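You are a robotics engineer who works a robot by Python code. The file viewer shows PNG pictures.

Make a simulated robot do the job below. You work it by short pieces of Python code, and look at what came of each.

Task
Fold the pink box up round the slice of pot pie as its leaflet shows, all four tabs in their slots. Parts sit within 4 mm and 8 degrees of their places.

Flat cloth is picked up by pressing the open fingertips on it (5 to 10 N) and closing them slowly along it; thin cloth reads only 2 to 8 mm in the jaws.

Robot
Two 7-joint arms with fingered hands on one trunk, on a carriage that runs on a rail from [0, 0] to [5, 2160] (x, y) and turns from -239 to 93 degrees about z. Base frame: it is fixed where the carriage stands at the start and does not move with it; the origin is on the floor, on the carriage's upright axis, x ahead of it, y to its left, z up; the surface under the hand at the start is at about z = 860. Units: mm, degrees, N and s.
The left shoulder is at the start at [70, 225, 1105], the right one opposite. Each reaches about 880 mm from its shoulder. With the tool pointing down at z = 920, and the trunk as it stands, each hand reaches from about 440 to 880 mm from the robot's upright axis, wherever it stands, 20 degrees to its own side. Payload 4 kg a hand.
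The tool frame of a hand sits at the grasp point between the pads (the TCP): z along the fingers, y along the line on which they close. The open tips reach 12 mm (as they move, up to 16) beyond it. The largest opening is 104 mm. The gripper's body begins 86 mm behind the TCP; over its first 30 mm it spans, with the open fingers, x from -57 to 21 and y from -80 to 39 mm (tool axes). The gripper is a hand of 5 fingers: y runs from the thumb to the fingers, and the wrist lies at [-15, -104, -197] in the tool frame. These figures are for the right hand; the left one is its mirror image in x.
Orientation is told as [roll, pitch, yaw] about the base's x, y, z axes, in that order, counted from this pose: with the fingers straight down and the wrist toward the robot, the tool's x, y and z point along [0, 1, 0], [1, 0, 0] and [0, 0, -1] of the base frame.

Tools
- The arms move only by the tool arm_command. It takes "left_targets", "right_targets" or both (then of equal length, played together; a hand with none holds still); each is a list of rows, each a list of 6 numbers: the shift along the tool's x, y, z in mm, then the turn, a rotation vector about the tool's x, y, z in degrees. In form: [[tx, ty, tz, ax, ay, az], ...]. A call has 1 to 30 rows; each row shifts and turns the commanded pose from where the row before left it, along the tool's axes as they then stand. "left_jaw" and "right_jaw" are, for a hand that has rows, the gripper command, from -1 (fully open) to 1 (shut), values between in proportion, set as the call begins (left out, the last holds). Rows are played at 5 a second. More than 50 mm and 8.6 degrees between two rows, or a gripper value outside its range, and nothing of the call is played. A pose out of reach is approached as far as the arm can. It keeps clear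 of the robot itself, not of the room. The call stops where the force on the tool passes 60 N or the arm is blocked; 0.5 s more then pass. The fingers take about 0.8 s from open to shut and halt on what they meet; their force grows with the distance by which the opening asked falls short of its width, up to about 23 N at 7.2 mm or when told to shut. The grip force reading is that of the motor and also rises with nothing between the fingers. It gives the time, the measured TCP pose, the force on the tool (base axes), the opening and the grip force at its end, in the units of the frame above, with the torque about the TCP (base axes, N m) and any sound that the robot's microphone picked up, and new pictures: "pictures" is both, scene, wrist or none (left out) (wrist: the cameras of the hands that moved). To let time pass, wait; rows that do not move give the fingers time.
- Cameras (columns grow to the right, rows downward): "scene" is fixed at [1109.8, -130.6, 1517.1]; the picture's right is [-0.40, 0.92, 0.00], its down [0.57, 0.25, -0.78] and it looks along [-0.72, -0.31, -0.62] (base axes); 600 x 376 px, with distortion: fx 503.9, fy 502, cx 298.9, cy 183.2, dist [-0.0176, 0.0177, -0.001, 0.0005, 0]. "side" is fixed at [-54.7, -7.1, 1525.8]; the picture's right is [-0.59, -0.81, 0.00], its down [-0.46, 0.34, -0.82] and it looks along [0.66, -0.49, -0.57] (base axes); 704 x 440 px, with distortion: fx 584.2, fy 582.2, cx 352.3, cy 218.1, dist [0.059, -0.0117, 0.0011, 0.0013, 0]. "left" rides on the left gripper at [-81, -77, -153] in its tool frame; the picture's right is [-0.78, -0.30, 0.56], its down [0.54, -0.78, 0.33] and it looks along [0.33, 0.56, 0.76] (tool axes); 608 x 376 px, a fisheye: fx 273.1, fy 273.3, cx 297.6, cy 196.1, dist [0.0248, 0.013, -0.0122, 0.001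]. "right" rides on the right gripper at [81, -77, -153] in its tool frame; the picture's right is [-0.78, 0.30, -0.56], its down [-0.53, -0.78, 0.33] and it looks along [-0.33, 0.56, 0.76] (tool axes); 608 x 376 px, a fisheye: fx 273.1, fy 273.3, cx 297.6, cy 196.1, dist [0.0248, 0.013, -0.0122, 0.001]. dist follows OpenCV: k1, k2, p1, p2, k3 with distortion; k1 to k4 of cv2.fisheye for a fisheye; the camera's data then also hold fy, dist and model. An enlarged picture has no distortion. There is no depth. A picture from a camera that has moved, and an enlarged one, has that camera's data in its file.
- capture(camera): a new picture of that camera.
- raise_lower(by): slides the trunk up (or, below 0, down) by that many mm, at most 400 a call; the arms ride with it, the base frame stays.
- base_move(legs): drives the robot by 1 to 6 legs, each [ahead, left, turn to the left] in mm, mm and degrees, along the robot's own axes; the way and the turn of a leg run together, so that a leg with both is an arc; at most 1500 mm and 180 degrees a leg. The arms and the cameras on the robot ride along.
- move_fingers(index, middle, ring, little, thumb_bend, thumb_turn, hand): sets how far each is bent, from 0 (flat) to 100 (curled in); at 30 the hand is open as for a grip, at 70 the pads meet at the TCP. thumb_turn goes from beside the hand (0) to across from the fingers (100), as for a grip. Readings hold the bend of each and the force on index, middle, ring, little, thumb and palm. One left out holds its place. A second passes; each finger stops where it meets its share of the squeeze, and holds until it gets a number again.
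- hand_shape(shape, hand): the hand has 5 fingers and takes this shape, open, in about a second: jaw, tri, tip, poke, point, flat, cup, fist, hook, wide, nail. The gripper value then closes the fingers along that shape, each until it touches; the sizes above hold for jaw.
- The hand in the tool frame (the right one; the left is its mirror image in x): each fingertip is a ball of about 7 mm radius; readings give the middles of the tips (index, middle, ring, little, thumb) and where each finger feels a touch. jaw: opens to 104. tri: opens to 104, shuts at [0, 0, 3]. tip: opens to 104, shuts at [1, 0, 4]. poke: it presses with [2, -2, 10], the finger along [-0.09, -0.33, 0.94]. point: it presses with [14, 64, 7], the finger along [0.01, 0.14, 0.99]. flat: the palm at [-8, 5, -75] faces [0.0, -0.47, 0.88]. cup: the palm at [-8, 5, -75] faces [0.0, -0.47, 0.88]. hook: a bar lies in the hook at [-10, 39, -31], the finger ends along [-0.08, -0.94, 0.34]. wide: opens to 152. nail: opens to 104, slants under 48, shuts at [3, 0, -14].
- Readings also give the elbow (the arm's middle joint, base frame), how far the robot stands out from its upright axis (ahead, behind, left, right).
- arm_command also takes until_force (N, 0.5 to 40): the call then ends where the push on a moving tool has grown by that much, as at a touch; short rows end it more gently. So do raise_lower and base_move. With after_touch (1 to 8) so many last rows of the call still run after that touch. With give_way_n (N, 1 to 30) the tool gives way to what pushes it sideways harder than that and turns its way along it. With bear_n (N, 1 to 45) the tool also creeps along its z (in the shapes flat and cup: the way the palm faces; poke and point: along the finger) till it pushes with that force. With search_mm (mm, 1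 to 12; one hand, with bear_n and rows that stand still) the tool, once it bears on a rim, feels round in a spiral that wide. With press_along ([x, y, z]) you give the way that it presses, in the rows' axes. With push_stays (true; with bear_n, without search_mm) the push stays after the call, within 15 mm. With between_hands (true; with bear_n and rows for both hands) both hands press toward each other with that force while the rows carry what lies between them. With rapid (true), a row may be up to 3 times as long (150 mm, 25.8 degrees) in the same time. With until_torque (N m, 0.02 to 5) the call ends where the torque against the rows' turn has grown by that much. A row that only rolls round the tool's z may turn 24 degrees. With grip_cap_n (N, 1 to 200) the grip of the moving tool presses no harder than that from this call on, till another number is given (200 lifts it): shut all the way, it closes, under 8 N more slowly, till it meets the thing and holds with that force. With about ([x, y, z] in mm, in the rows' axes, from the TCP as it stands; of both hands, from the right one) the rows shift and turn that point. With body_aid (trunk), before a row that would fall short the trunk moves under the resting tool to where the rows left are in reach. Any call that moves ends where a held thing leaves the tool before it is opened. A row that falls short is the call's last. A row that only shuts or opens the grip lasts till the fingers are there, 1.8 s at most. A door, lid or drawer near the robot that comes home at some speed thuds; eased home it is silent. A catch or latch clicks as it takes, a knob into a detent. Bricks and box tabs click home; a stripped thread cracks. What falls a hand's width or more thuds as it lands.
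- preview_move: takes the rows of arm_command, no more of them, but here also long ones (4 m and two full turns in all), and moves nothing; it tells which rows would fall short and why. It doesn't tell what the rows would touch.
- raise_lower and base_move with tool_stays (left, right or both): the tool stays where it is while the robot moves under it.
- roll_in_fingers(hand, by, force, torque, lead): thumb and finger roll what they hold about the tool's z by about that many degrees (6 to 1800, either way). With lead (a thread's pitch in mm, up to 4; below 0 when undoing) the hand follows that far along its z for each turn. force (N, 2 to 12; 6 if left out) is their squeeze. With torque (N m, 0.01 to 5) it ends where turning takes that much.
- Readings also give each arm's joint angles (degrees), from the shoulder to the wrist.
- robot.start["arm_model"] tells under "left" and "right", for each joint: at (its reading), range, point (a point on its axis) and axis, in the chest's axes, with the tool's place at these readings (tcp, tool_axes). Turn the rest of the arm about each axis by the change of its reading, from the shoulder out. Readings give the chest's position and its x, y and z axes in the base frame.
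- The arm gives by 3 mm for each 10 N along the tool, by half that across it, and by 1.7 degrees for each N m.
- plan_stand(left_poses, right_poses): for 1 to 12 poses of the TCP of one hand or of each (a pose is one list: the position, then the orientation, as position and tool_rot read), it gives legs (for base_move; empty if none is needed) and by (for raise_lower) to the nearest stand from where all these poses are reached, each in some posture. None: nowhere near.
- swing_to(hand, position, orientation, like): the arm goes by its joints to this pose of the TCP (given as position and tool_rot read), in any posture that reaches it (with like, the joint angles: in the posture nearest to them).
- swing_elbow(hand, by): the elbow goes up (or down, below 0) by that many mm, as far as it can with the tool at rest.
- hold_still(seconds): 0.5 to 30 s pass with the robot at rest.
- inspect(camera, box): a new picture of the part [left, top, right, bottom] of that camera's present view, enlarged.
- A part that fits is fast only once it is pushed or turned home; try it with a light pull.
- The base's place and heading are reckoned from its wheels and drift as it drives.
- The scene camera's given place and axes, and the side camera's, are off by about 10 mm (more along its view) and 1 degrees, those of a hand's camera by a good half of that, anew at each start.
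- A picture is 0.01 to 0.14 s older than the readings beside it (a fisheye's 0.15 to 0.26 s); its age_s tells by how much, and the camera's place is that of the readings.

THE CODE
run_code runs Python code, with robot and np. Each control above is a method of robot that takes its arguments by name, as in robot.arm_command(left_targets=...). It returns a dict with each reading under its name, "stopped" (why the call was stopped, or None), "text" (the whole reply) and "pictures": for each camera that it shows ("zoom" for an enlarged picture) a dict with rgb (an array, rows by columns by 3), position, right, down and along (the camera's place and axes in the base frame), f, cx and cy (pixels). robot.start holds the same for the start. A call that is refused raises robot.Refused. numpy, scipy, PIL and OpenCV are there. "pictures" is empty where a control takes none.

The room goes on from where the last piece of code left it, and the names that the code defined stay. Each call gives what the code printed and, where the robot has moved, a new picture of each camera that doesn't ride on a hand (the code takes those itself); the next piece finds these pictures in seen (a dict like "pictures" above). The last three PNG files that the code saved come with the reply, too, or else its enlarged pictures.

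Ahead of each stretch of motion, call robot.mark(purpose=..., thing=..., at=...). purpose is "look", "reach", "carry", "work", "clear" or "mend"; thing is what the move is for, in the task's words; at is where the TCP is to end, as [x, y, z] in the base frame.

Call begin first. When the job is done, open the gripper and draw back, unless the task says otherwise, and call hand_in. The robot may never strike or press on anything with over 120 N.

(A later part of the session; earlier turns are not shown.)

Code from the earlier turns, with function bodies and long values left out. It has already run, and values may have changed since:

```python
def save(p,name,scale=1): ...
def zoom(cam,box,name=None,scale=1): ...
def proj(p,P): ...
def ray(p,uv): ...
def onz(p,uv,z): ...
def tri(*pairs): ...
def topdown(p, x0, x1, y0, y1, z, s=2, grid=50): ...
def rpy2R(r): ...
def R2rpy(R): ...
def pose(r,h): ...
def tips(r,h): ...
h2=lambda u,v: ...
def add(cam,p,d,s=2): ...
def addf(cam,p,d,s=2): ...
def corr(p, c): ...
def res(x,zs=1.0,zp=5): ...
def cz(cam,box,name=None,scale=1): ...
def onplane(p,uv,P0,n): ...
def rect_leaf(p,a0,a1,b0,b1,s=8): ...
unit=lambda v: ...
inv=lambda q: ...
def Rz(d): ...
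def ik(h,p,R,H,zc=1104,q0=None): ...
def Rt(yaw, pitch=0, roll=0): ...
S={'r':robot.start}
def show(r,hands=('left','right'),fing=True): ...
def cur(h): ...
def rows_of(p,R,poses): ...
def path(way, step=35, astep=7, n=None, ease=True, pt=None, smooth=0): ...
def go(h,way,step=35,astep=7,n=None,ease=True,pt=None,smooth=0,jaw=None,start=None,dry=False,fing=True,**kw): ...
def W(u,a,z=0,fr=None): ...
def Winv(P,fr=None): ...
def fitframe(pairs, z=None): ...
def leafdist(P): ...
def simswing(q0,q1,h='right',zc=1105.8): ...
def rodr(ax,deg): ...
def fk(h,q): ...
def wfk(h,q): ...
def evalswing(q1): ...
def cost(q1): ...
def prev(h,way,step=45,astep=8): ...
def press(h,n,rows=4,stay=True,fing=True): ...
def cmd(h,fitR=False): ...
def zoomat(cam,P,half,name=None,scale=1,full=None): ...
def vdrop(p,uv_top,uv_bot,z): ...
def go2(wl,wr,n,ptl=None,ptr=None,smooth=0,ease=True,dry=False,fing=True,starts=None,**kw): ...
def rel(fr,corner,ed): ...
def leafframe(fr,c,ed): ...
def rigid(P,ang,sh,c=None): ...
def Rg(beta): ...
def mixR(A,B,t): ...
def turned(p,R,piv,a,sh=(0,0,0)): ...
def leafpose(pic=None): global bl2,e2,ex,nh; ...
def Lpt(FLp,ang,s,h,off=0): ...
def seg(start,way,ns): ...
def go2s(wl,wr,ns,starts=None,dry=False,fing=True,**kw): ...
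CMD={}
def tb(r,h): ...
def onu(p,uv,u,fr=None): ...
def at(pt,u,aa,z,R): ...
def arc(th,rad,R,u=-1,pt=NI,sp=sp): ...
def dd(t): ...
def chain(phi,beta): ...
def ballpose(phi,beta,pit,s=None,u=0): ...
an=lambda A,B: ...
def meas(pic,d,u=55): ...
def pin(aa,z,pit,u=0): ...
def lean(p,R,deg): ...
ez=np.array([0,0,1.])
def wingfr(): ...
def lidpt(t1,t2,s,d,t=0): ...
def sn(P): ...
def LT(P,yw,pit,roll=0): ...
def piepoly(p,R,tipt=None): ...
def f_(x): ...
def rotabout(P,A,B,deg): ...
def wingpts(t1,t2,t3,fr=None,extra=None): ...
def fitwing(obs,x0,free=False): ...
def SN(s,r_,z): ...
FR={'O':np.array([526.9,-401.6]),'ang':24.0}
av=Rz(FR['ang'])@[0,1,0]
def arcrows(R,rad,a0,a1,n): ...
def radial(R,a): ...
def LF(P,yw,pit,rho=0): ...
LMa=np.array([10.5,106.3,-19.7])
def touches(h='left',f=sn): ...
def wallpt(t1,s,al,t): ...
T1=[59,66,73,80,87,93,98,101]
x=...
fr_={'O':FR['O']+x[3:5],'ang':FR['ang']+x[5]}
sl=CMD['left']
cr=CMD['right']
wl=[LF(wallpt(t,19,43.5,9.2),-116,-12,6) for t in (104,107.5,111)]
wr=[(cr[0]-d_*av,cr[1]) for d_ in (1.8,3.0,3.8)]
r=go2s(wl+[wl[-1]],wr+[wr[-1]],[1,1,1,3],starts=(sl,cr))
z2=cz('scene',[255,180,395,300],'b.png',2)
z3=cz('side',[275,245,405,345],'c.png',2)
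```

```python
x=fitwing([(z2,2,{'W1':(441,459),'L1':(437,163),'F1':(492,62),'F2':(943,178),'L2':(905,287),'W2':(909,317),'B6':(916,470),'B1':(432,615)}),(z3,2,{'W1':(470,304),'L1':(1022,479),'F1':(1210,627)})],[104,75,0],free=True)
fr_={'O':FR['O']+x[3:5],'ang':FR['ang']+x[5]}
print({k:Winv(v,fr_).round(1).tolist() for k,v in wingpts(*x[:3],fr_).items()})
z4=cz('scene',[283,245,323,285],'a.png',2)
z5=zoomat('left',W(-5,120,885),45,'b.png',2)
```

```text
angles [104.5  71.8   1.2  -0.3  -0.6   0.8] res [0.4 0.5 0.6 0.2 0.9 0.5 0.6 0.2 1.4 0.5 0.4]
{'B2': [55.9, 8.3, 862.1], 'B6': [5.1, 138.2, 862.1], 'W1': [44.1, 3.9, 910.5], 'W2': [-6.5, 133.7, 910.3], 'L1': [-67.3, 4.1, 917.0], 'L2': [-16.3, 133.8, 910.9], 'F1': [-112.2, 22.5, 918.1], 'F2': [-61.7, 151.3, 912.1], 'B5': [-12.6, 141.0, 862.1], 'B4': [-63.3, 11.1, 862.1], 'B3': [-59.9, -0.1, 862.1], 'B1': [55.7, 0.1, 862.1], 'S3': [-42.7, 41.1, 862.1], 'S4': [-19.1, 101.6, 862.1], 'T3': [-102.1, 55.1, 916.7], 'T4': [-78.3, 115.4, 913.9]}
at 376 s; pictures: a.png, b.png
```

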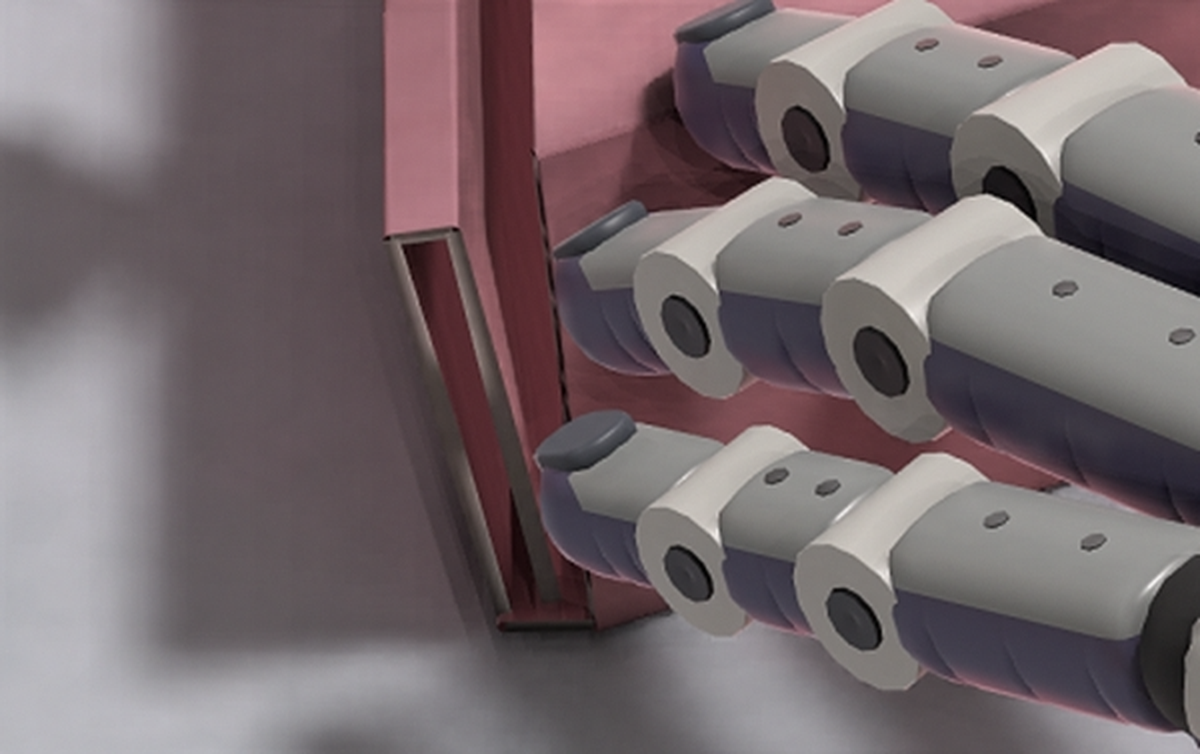

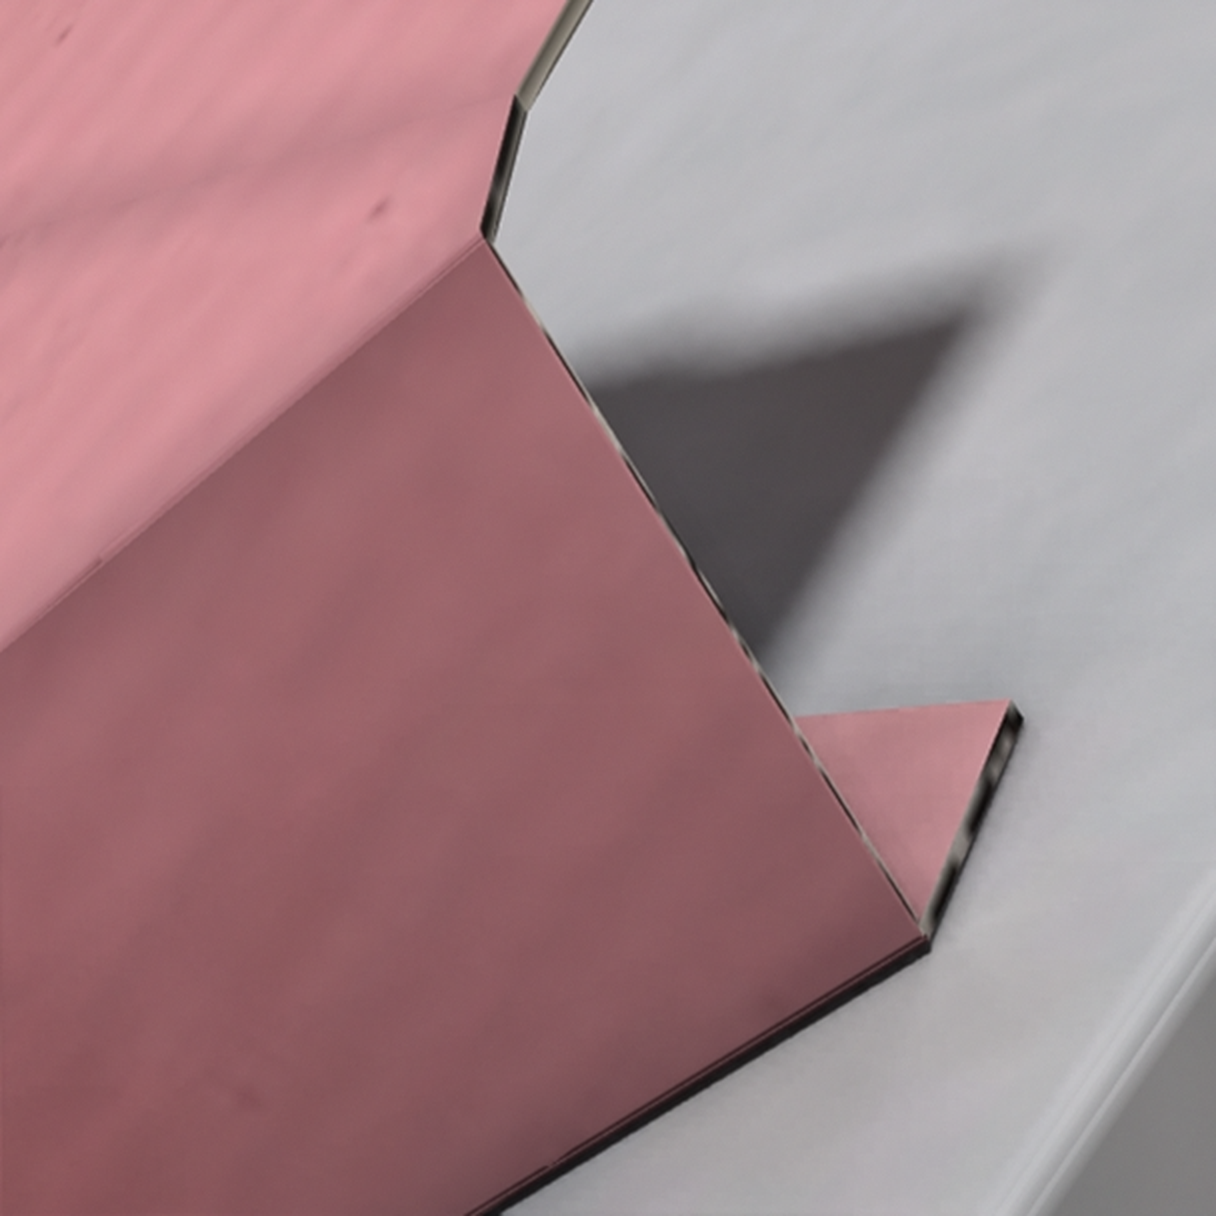

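```python
FRo=FR; FR={'O':FR['O']+[-0.3,-0.6],'ang':24.6}; uv_=Rz(FR['ang'])@[1,0,0]; av=Rz(FR['ang'])@[0,1,0]; yaw=FR['ang']-90; b2,sh,nn=wingfr()
meas(z4,{'ob':(508,622),'ot':(395,240),'it':(452,234),'ib':(547,598)})
print(Winv(onz(z4,h2(596,627),862.1)),Winv(onz(z4,h2(499,627),862.1)))
touches('right',Winv)
```

```text
{'ob': [0.5, 861.5], 'ot': [-8.7, 911.4], 'it': [-3.7, 912.0], 'ib': [4.0, 864.6]}
[np.float64(79.6), np.float64(173.0), np.float64(260.7)]
[ 56.35   8.39 862.1 ] [ 56.12  -0.36 862.1 ]
touch [[-1.4, -6.2, 912.0], None, None, None, None]
at 376 s; pictures: none, as the robot has not moved
```

```python
sl=CMD['left']; print(sn(sl[0]+sl[1]@LMa))
wl=[LF(SN(19,0,45),-116,-12,6),LF(SN(20,9,47),-115,-11,5),LF(SN(22,18,52),-113,-9,3),LF(SN(25,22,62),-111,-6,0)]
robot.mark(purpose='clear',thing='side wall of the pink box',at=wl[-1][0].round().tolist())
r=go2s(wl,None,[1,1,1,1],starts=(sl,None),fing=False)
Rr=CMD['right'][1]
robot.mark(purpose='work',thing='back wall of the pink box (stand it upright)',at=(cur('right')[0]+8*av).round().tolist())
r=robot.arm_command(right_targets=[(Rr.T@(1.9*av)).tolist()+[0,0,0]]*4+[[0]*6]*2,bear_n=14,press_along=(Rr.T@[0,0,-1]).tolist(),push_stays=True); show(r,('right',),False); touches('right',Winv)
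z2=cz('scene',[255,170,405,300],'b.png',2)
z4=cz('scene',[283,245,323,285],'a.png',2)
z3=cz('side',[275,245,405,345],'c.png',2)
```

```text
[18.7  -6.3  43.91]
t 377.5 stopped: None | base [-2.7, 1.5, -25.0] chest [-0.8, 1.4, 1109.7]
  left [600.2, -236.2, 894.5] [0.3, -6.0, -111.0] F [-0.3, -0.6, 0.1] T [-0.04, -0.02, -0.01] w 0.0 gf 0.1 flat
  * right_touch [[4.3, 22.2, 11.6], None, None, None, None]
  * left joints allow a turn about the tool's z of [40.0, -200.0]
t 379.1 stopped: None | base [-2.7, 1.5, -25.0] chest [-0.9, 1.2, 1109.8]
  right [506.4, -416.0, 922.6] [24.3, 6.4, 12.2] F [1.9, -5.5, 14.6] T [0.18, -0.27, -0.1] w 24.6 gf 0.1 tri
  * left_mean force [0.08, 0.0, -0.01]
  * right_mean force [1.78, -4.11, 14.03]
  * right_still pressing with 14
  * right_touch [[4.7, 21.8, 11.9], None, None, None, None]
  * right joints allow a turn about the tool's z of [130.0, -60.0]
touch [[-2.0, 0.4, 911.3], None, None, None, None]
at 379 s; pictures: scene, side, b.png, a.png, c.png
```

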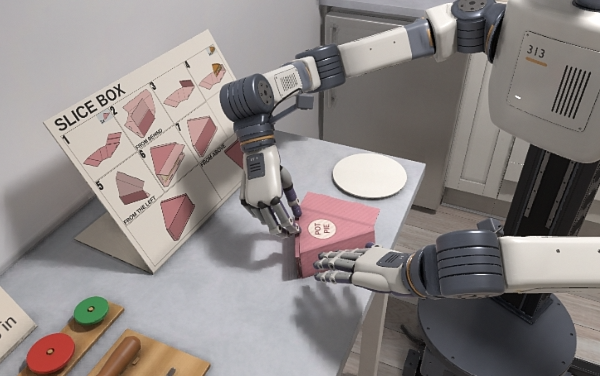

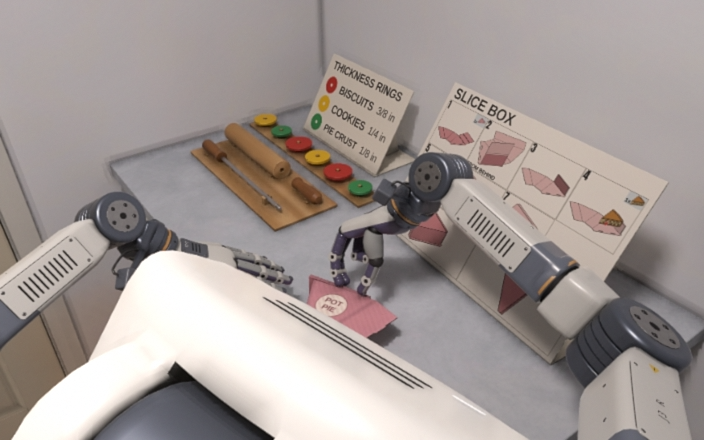

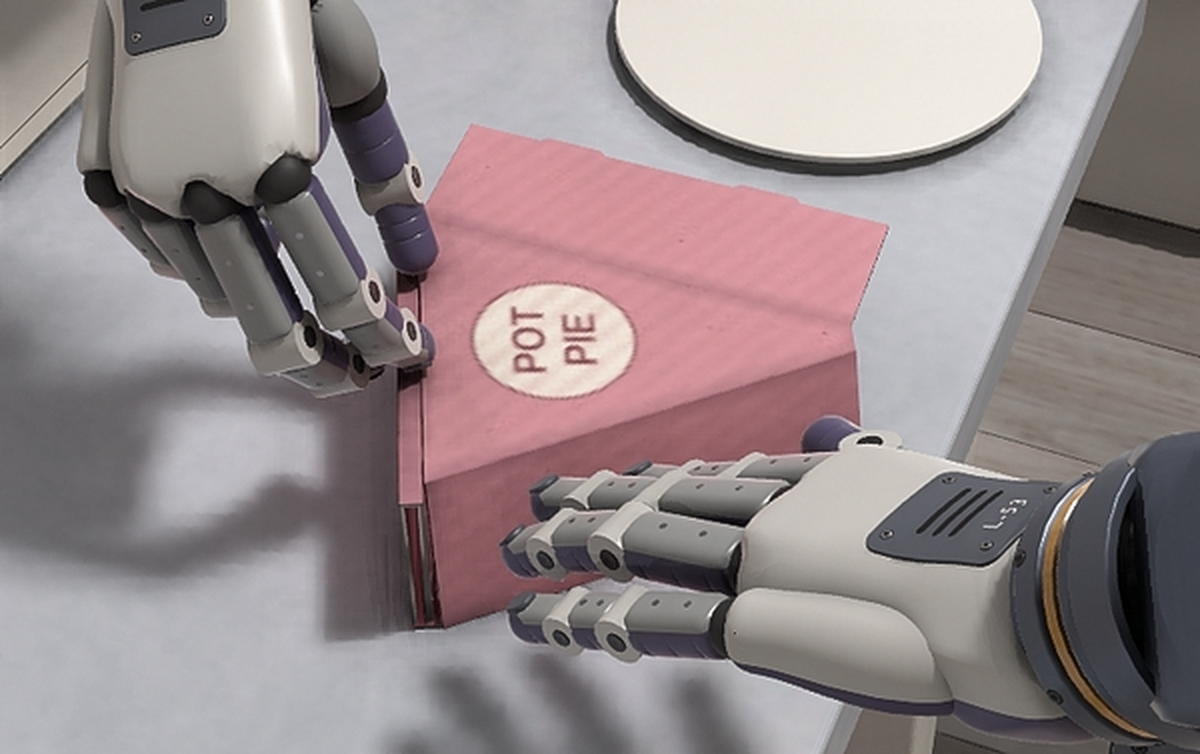

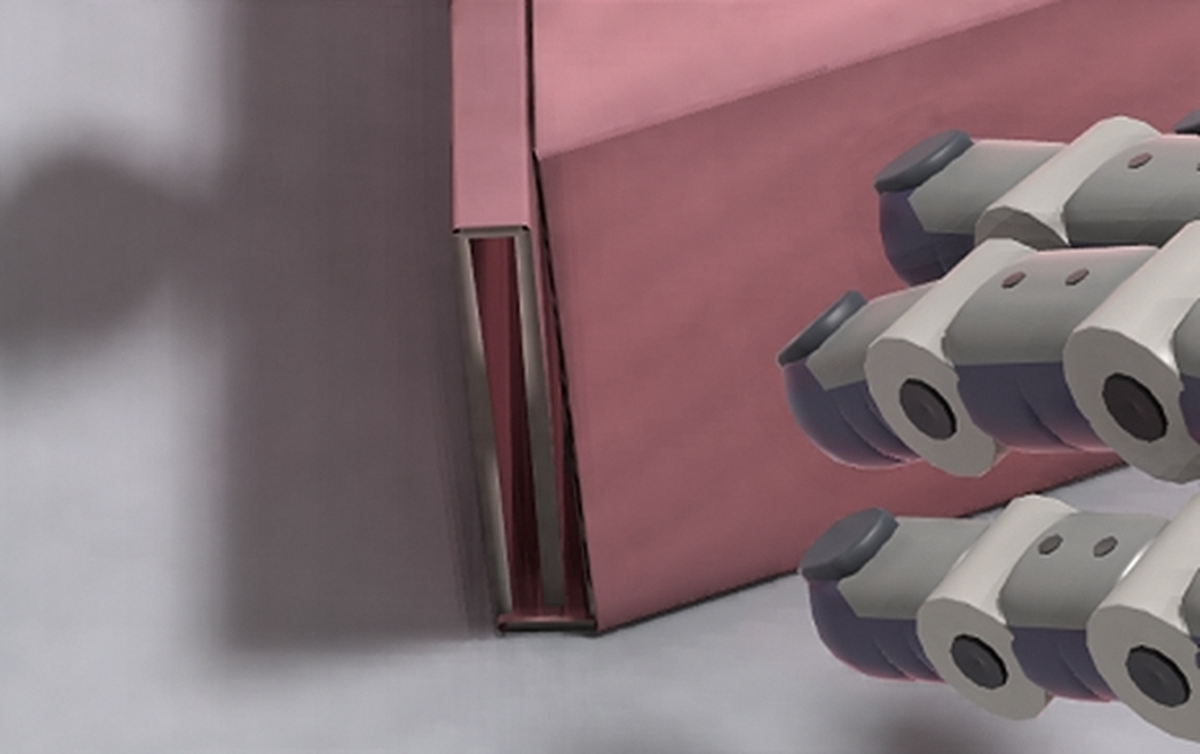

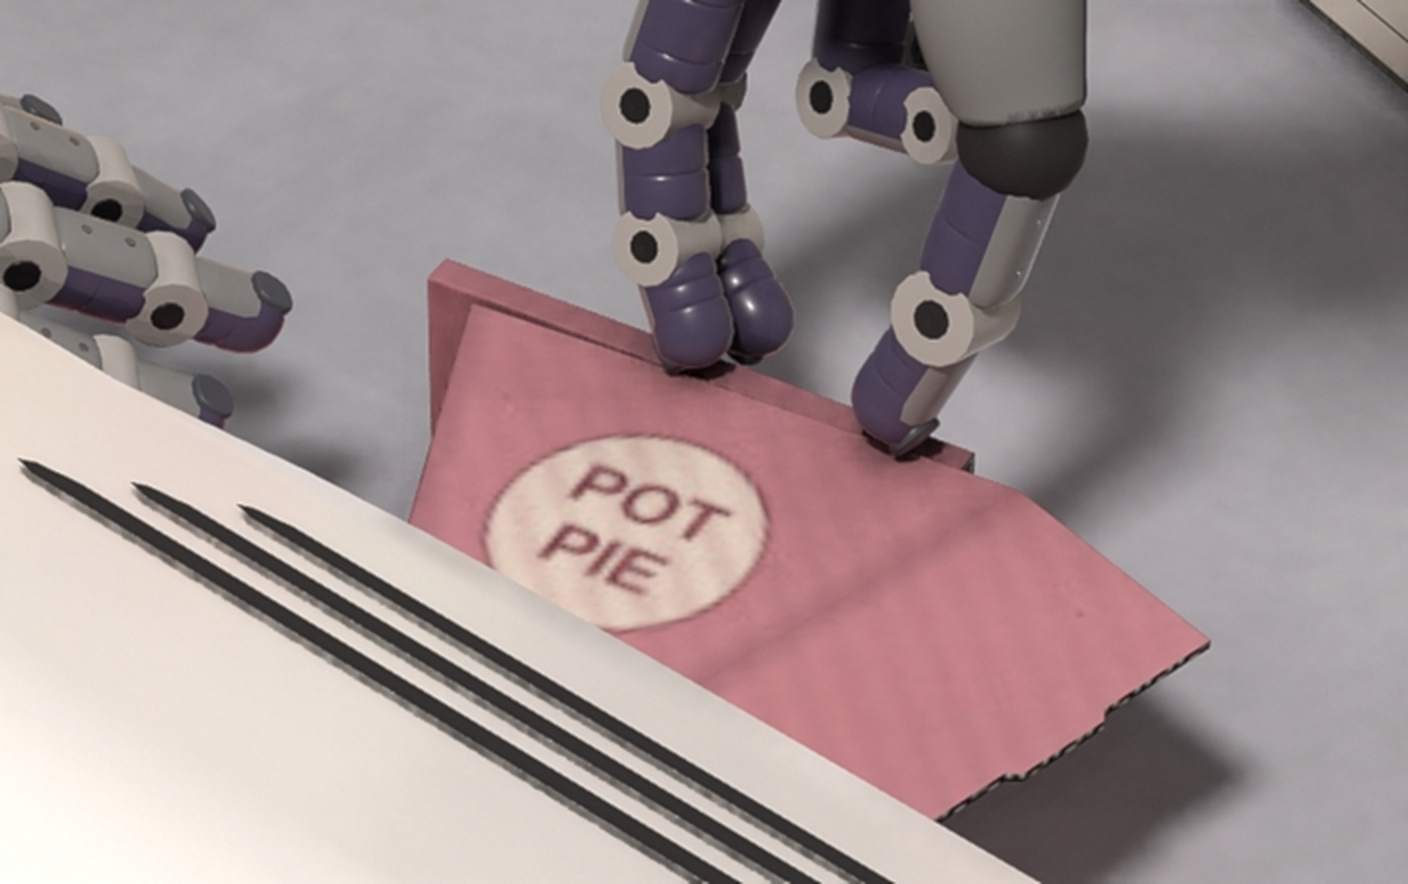

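```python
x=fitwing([(z2,2,{'W1':(426,484),'F1':(472,124),'F2':(888,227),'L2':(851,323),'W2':(855,350),'B2':(443,627),'B1':(414,628)}),(z3,2,{'W1':(471,304),'L1':(1022,492),'F1':(1210,644)})],[104,75,0],free=True)
meas(z4,{'ob':(510,622),'ot':(463,236),'it':(521,234),'ib':(552,604)})
TL=[(-11.7,95,-22.5),LMa,(33,97.3,-23.6),(54.9,76.7,-36.6),(-41.5,57,-47.1)]
for yw,pit,rho in [(-107,-2,-28),(-110,-5,-30),(-105,-8,-25),(-108,-8,-32)]:
    w=LF(SN(35,-19,56),yw,pit,rho); print(yw,pit,rho,[(sn(w[0]+w[1]@np.array(t))-[35,-19,56]).round(1).tolist() for t in TL], 'cam',Winv(w[0]+w[1]@[-81,-77,-153]).round())
    q,e,m,el=ik('left',*w,-25,1109,q0=S['r']['left_joint angles']); print(q.round(),round(e,1),round(m))
```

```text
angles [104.6  73.6   1.2   0.3  -0.    0.3] res [0.6 0.6 0.4 1.  0.2 0.1 0.4 1.  0.6 0.4]
{'ob': [0.6, 861.5], 'ot': [-2.8, 911.7], 'it': [2.3, 911.8], 'ib': [4.5, 863.8]}
[np.float64(86.1), np.float64(178.8), np.float64(267.4)]
-107 -2 -28 [[21.7, -3.6, 12.1], [-0.0, 0.0, 0.0], [-11.1, 21.1, -5.8], [-17.4, 53.1, -3.0], [58.5, 14.5, 47.5]] cam [  89.  205. 1080.]
[ 75.  19. -66.  65. 105. -77. -20.] 0.0 38
-110 -5 -30 [[21.7, -2.0, 12.4], [-0.0, 0.0, 0.0], [-11.8, 20.3, -7.1], [-19.4, 52.1, -6.3], [57.5, 19.6, 46.8]] cam [ 105.  205. 1073.]
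[ 73.  17. -64.  61. 107. -79. -25.] 0.0 36
-105 -8 -25 [[22.7, -3.1, 10.3], [-0.0, 0.0, 0.0], [-11.4, 20.8, -6.2], [-17.0, 53.1, -5.1], [62.8, 16.7, 40.8]] cam [  91.  223. 1058.]
[ 69.  21. -61.  70. 102. -72. -23.] 0.0 43
-108 -8 -32 [[21.5, -2.3, 12.7], [-0.0, 0.0, 0.0], [-10.8, 20.3, -8.5], [-16.8, 52.5, -9.6], [58.2, 19.7, 46.0]] cam [ 106.  212. 1066.]
[ 70.  19. -61.  64. 107. -77. -23.] 0.0 38
at 379 s; pictures: none, as the robot has not moved
```

```python
FR={'O':FR['O']+[0.3,0],'ang':24.8}; uv_=Rz(FR['ang'])@[1,0,0]; av=Rz(FR['ang'])@[0,1,0]; yaw=FR['ang']-90; b2,sh,nn=wingfr()
sl=CMD['left']
wl=[LF(SN(28,13,66),-110.3,-6.5,-7),LF(SN(31,2,67),-109.6,-7,-14),LF(SN(34,-9,66),-109,-7.5,-21),LF(SN(37,-19,63),-108.4,-8,-28),LF(SN(38,-22,59),-108,-8,-32)]
robot.mark(purpose='reach',thing='lid of the pink box (at its crease)',at=wl[-1][0].round().tolist())
r=go2s(wl,None,[1]*5,starts=(sl,None),fing=False); RL=wl[-1][1]
robot.mark(purpose='work',thing='lid of the pink box (fold it down and set its crease)',at=(wl[-1][0]+36*nn-7*ez).round().tolist())
r=robot.arm_command(left_targets=[[0]*6]*5,bear_n=13,press_along=(RL.T@[0,0,-1]).tolist(),push_stays=True); show(r,('left',)); touches(); print([sn(t).round(1) for t in tips(S['r'],'left')])
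z2=cz('scene',[255,180,405,300],'b.png',2)
z3=cz('side',[275,245,405,345],'c.png',1)
```

```text
t 380.6 stopped: None | base [-2.7, 1.5, -25.0] chest [-3.2, 1.4, 1111.5]
  left [518.6, -254.6, 904.3] [-29.7, -4.2, -93.2] F [-0.5, 0.7, 0.3] T [0.0, -0.01, 0.0] w 0.0 gf 0.1 flat
  * right_still pressing with 14
  * right_touch [[4.3, 21.4, 11.9], None, None, None, None]
  * left joints allow a turn about the tool's z of [40.0, -160.0]
t 382.2 stopped: None | base [-2.7, 1.5, -25.0] chest [-1.6, 1.2, 1110.5]
  left [517.4, -254.6, 886.4] [-29.6, -5.3, -93.8] F [0.1, 0.9, 5.7] T [-0.63, -0.07, 0.05] w 0.0 gf 0.1 flat
    bend [1.0, 0.0, 1.0, 0.0, 32.0, 0.0] ff [0.1, 4.9, 1.4, 0.0, 0.0, 0.0] q [74.8, 21.2, -74.5, 64.1, 118.5, -68.5, -27.7] elbow [486.1, 141.5, 1031.5]
    tips(tool) [[-11.1, 92.8, -21.1], [8.4, 108.8, -25.2], [33.0, 97.3, -23.6], [54.9, 76.7, -36.6], [-41.5, 57.0, -47.1]]
    tips(base) [[512.2, -344.7, 918.7], [530.0, -362.4, 914.1], [551.3, -353.6, 899.6], [578.0, -334.7, 898.2], [501.2, -304.7, 952.9]]
  * left_mean force [0.38, 1.33, 3.21]
  * left_still pressing with 13
  * left_touch [None, [11.5, 108.8, -20.3], [28.6, 105.5, -22.7], None, None]
  * right_mean force [0.96, -4.5, 14.29]
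  * right_still pressing with 14
  * right_touch [[4.2, 21.9, 12.3], None, None, None, None]
  * left joints allow a turn about the tool's z of [40.0, -160.0]
touch [None, [37.3, -24.4, 46.3], [26.8, -12.0, 39.6], None, None]
[array([ 63. , -23.8,  56.6]), array([ 37.9, -24.2,  52. ]), array([28.7, -3.1, 37.5]), array([22.4, 29. , 36.1]), array([98.6, -2.6, 90.8])]
at 382 s; pictures: scene, side, b.png, c.png
```

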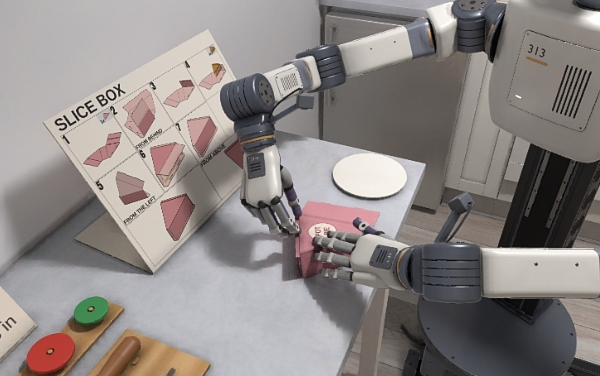

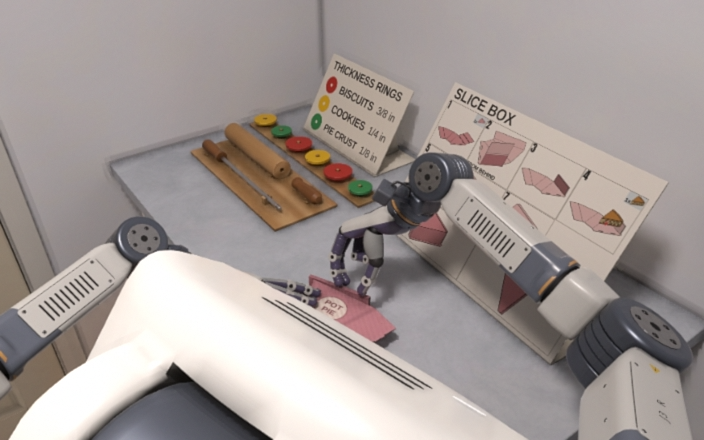

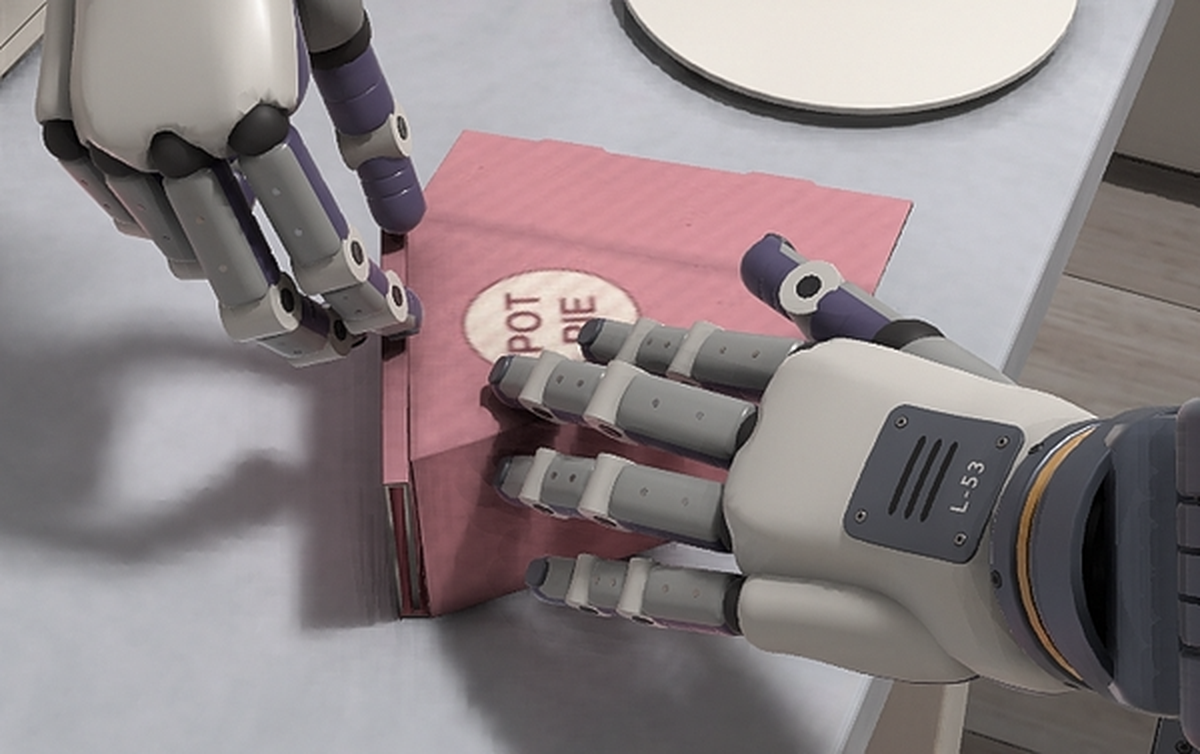

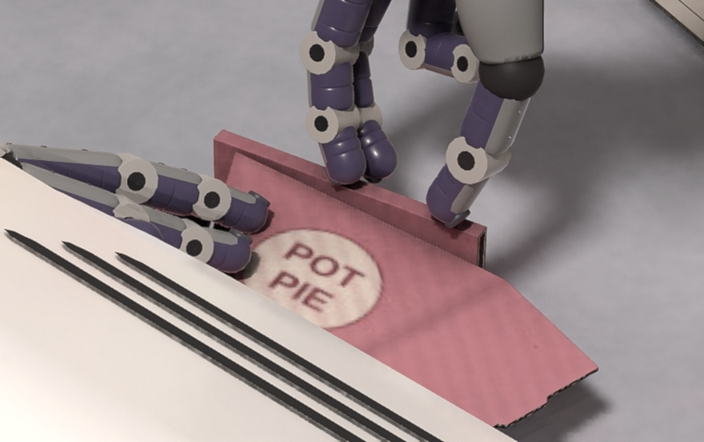

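```python
rows=[(RL.T@(dr*nn+dz*ez)).tolist()+[0,0,0] for dr,dz in [(2,0),(3,0),(3.5,0.3),(4,0.5),(4,0.4),(4,0.2),(4,-0.2),(4,-0.6),(4,-1),(4,-1.4),(3,-1.3),(2,-1)]]
r=robot.arm_command(left_targets=rows+[[0]*6]*2,bear_n=12,press_along=(RL.T@[0,0,-1]).tolist()); show(r,('left','right'),False); touches(); touches('right',Winv); print([sn(t).round(1) for t in tips(S['r'],'left')],r['left_finger forces'])
z2=cz('scene',[255,180,405,300],'b.png',2)
z3=cz('side',[275,245,405,345],'c.png',2)
```

```text
t 385.7 stopped: None | base [-2.7, 1.5, -25.0] chest [-1.3, 1.2, 1110.5]
  left [549.8, -225.9, 881.4] [-29.4, -6.5, -92.8] F [3.8, 3.1, 10.7] T [-1.09, -0.09, 0.37] w 0.0 gf 0.1 flat
  right [505.6, -414.3, 924.0] [24.3, 6.4, 12.6] F [-0.5, -0.8, 14.4] T [0.2, -0.23, -0.04] w 24.5 gf 0.1 tri
  * left_mean force [2.39, 2.57, 10.47]
  * left_touch [None, [14.6, 104.3, -14.2], [29.9, 102.5, -18.8], None, None]
  * right_mean force [-0.44, -0.72, 13.66]
  * right_still pressing with 14
  * right_touch [[5.4, 20.8, 12.2], None, None, None, None]
  * left joints allow a turn about the tool's z of [40.0, -160.0]
touch [None, [35.7, 23.2, 36.3], [24.8, 34.5, 32.6], None, None]
touch [[-3.1, 3.5, 912.8], None, None, None, None]
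[array([58.7, 19.7, 51.9]), array([36.5, 23.6, 39.6]), array([25.2, 41. , 36.8]), array([18.9, 74.1, 32.9]), array([95.4, 41.9, 86.8])] [0.0, 10.5, 0.5, 0.0, 0.0, 0.0]
at 386 s; pictures: scene, side, b.png, c.png
```

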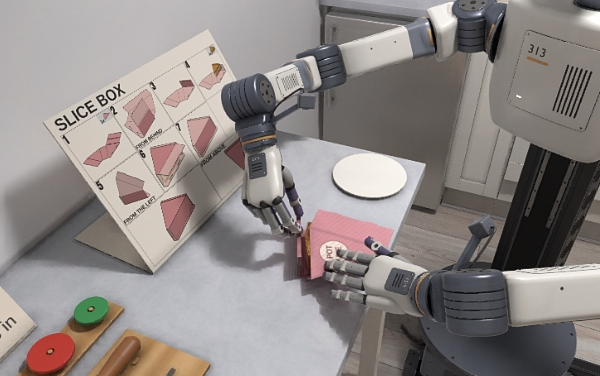

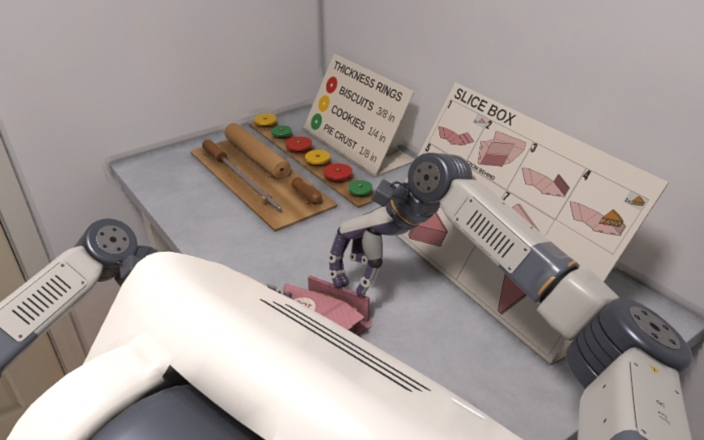

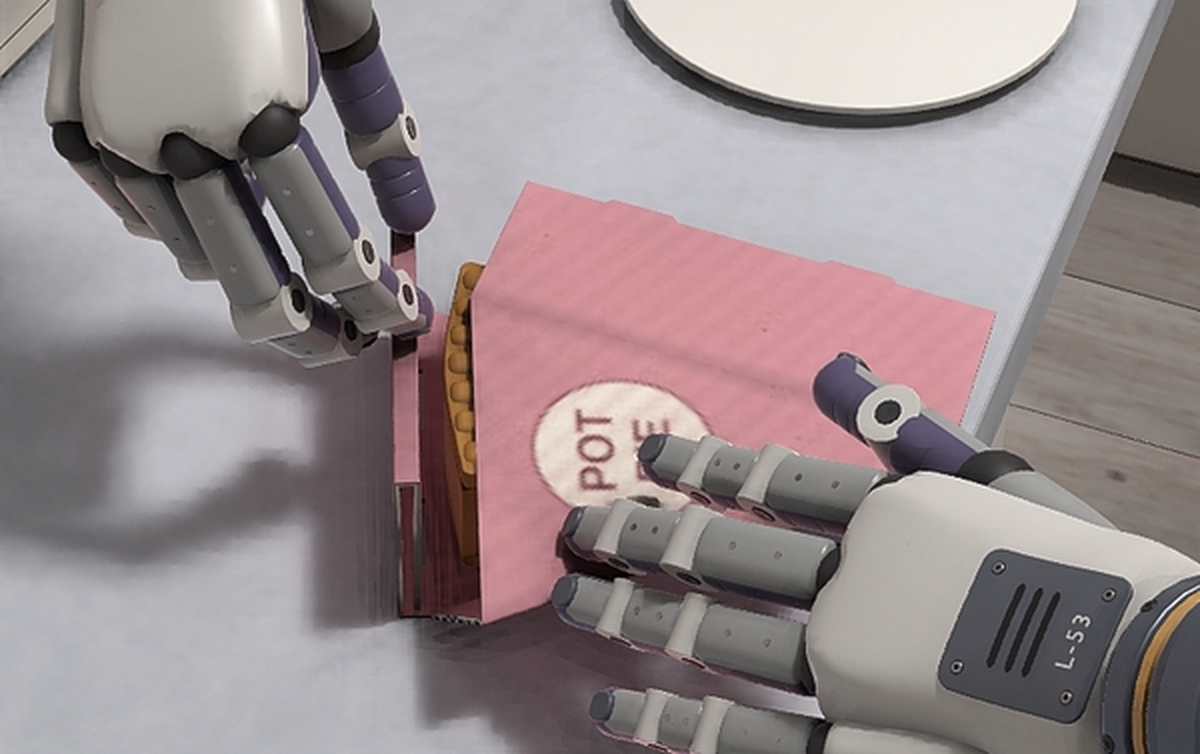

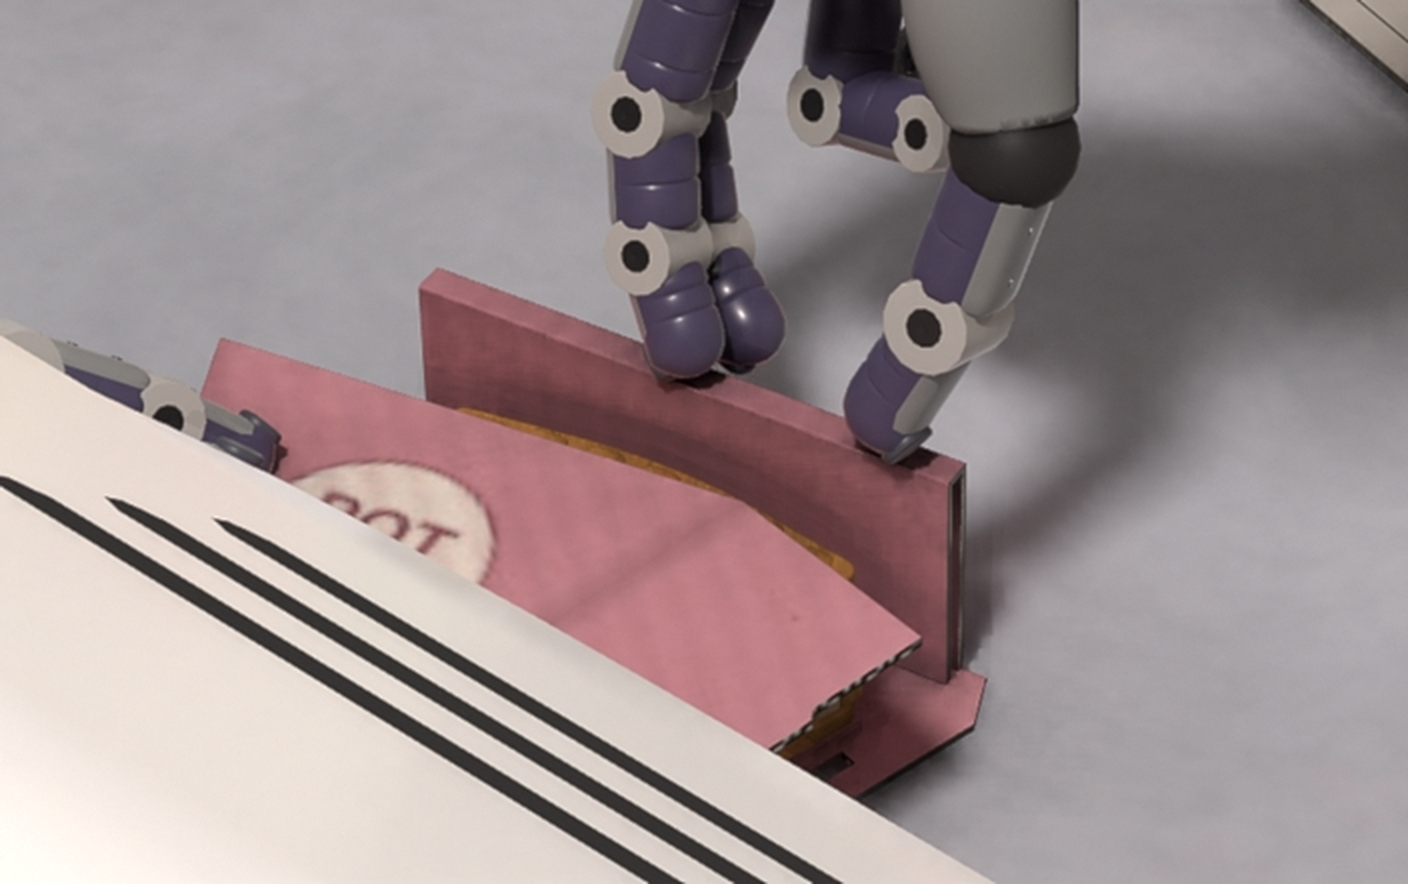

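```python
x=fitwing([(z2,2,{'W1':(482,624),'F1':(528,182),'F2':(995,312),'L1':(473,292),'B1':(403,617)}),(z3,2,{'W1':(220,339),'L1':(745,502),'F1':(921,640)})],[45,135,0],free=True)
c=cmd('left'); print(sn(c[0]+c[1]@LMa))
tp=sn(c[0]+c[1]@LMa); t0=x[0]
wl=[(c[0]+[0,0,9],c[1]),LF(SN(35,29,50),-108.5,-8,-26),LF(SN(32,42,48),-110,-9,-19),LF(SN(28,52,40),-111.5,-10,-12),LF(SN(24,55,30),-113,-11,-5),LF(SN(21,50,22),-114.5,-12,1),LF(wallpt(t0,20,42,12),-115,-12,4)]
T1=[t0+4,t0+11,t0+18,t0+25,t0+32,t0+38,89,92,93]
wl+=[LF(wallpt(t,20,42,9.2),-115,-12,4) for t in T1]
for w in wl: print([sn(w[0]+w[1]@np.array(t)).round().tolist() for t in TL[:4]])
print(go2s(wl,None,[1]*len(wl),starts=(c,None),dry=True)['text'][:20])
```

```text
angles [ 45.8 129.2   0.7   0.2   0.8  -0.2] res [1.1 0.4 0.2 0.9 0.4 0.7 0.5 0.1]
  cmd left [ 546.3 -224.3  873.8] [-29.9  -4.1 -93.5] fit [-31.   -5.1 -92.8] minus measured [-3.5  1.6 -7.6]
[39.31 18.76 31.14]
[[61.0, 17.0, 53.0], [39.0, 19.0, 40.0], [28.0, 39.0, 32.0], [22.0, 71.0, 31.0]]
[[58.0, 27.0, 61.0], [35.0, 29.0, 50.0], [23.0, 49.0, 43.0], [15.0, 81.0, 44.0]]
[[56.0, 42.0, 56.0], [32.0, 42.0, 48.0], [18.0, 61.0, 44.0], [8.0, 93.0, 46.0]]
[[52.0, 53.0, 45.0], [28.0, 52.0, 40.0], [12.0, 70.0, 38.0], [1.0, 101.0, 43.0]]
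[[49.0, 57.0, 32.0], [24.0, 55.0, 30.0], [7.0, 72.0, 30.0], [-6.0, 102.0, 37.0]]
[[46.0, 54.0, 22.0], [21.0, 50.0, 22.0], [3.0, 66.0, 24.0], [-10.0, 95.0, 33.0]]
[[45.0, 42.0, 21.0], [20.0, 38.0, 22.0], [2.0, 54.0, 25.0], [-12.0, 82.0, 35.0]]
[[45.0, 38.0, 25.0], [20.0, 34.0, 26.0], [2.0, 50.0, 30.0], [-12.0, 78.0, 39.0]]
[[45.0, 35.0, 29.0], [20.0, 31.0, 30.0], [2.0, 47.0, 34.0], [-12.0, 75.0, 43.0]]
[[45.0, 31.0, 33.0], [20.0, 27.0, 34.0], [2.0, 43.0, 37.0], [-12.0, 71.0, 47.0]]
[[45.0, 27.0, 36.0], [20.0, 23.0, 37.0], [2.0, 38.0, 40.0], [-12.0, 67.0, 50.0]]
[[45.0, 22.0, 38.0], [20.0, 18.0, 39.0], [2.0, 34.0, 43.0], [-12.0, 62.0, 52.0]]
[[45.0, 18.0, 40.0], [20.0, 14.0, 41.0], [2.0, 30.0, 44.0], [-12.0, 58.0, 54.0]]
[[45.0, 14.0, 41.0], [20.0, 10.0, 42.0], [2.0, 26.0, 45.0], [-12.0, 54.0, 55.0]]
[[45.0, 12.0, 41.0], [20.0, 8.0, 42.0], [2.0, 24.0, 46.0], [-12.0, 52.0, 56.0]]
[[45.0, 11.0, 41.0], [20.0, 7.0, 42.0], [2.0, 23.0, 46.0], [-12.0, 51.0, 56.0]]
every row is in reach
left fingertips at the last pose, as now bent (base frame): [[551.0, -331.0, 901.0], [568.0, -352.0, 902.0], [587.0, -353.0, 909.0], [619.0, -342.0, 918.0], [541.0, -281.0, 918.0]]
every row is in reac
at 386 s; pictures: scene, side
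```

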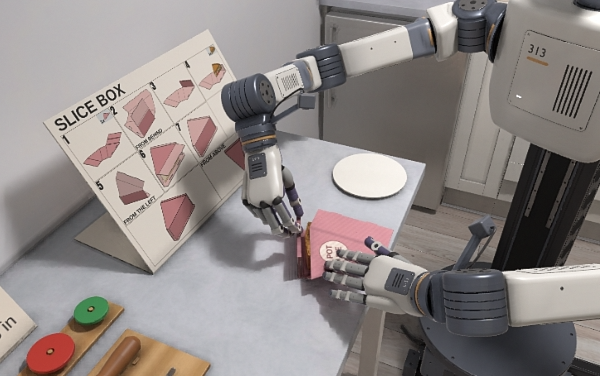

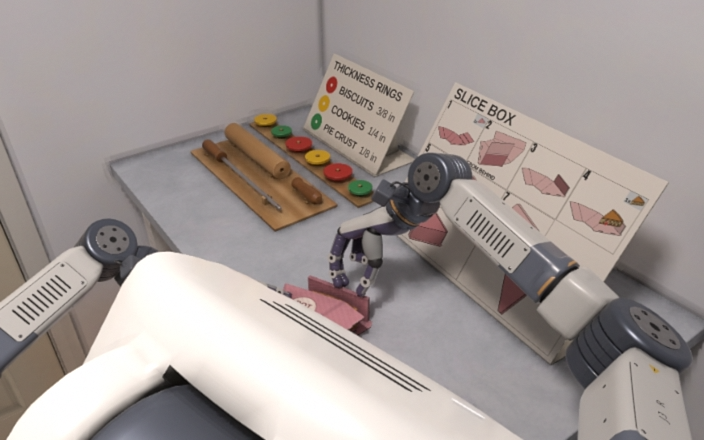

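```python
robot.mark(purpose='work',thing='side wall of the pink box (stand it upright)',at=wl[-1][0].round().tolist())
r=go2s(wl+[wl[-1]],None,[1]*len(wl)+[2],starts=(c,None)); touches(); touches('right',Winv); print([sn(t).round(1) for t in tips(S['r'],'left')])
z2=cz('scene',[255,180,405,300],'b.png',2)
z3=cz('side',[275,245,405,345],'c.png',2)
z1=zoomat('right',W(0,10,915),70,'a.png',2)
```

```text
t 389.9 stopped: None | base [-2.7, 1.5, -25.0] chest [0.8, -0.1, 1107.4]
  left [603.3, -258.2, 861.7] [3.6, -11.7, -116.5] F [4.2, 4.8, -3.6] T [0.05, -0.01, 0.13] w 0.0 gf 0.0 flat
    bend [1.0, 0.0, 1.0, 0.0, 32.0, 0.0] ff [0.0, 6.2, 0.0, 0.1, 0.0, 0.1] q [73.8, 19.4, -69.9, 56.0, 111.3, -66.4, -67.5] elbow [485.3, 127.8, 1024.0]
    tips(tool) [[-11.3, 93.0, -21.0], [10.8, 105.3, -17.5], [32.7, 95.4, -19.6], [54.9, 76.7, -36.6], [-41.5, 57.0, -47.1]]
    tips(base) [[553.2, -330.4, 900.4], [567.6, -351.5, 900.8], [591.7, -351.9, 902.2], [620.4, -341.6, 916.4], [542.7, -280.3, 916.7]]
  * left_mean force [3.23, 4.9, -2.18]
  * left_touch [None, [6.0, 112.7, -18.3], None, None, None]
  * right_mean force [-1.16, -3.34, 14.23]
  * right_still pressing with 14
  * right_touch [[6.5, 22.4, 12.1], None, None, None, [3.8, -23.8, 9.1]]
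  * left joints allow a turn about the tool's z of [30.0, -200.0]
touch [None, [20.8, 1.4, 40.7], None, None, None]
touch [[-0.9, 2.5, 913.0], None, None, None, [-46.4, 8.6, 919.8]]
[array([43.3, 14.9, 38.3]), array([18.3,  9.7, 38.7]), array([ 0.7, 26.1, 40.1]), array([-12.8,  53.4,  54.3]), array([85.6, 43.8, 54.6])]
at 390 s; pictures: scene, side, b.png, c.png, a.png
```

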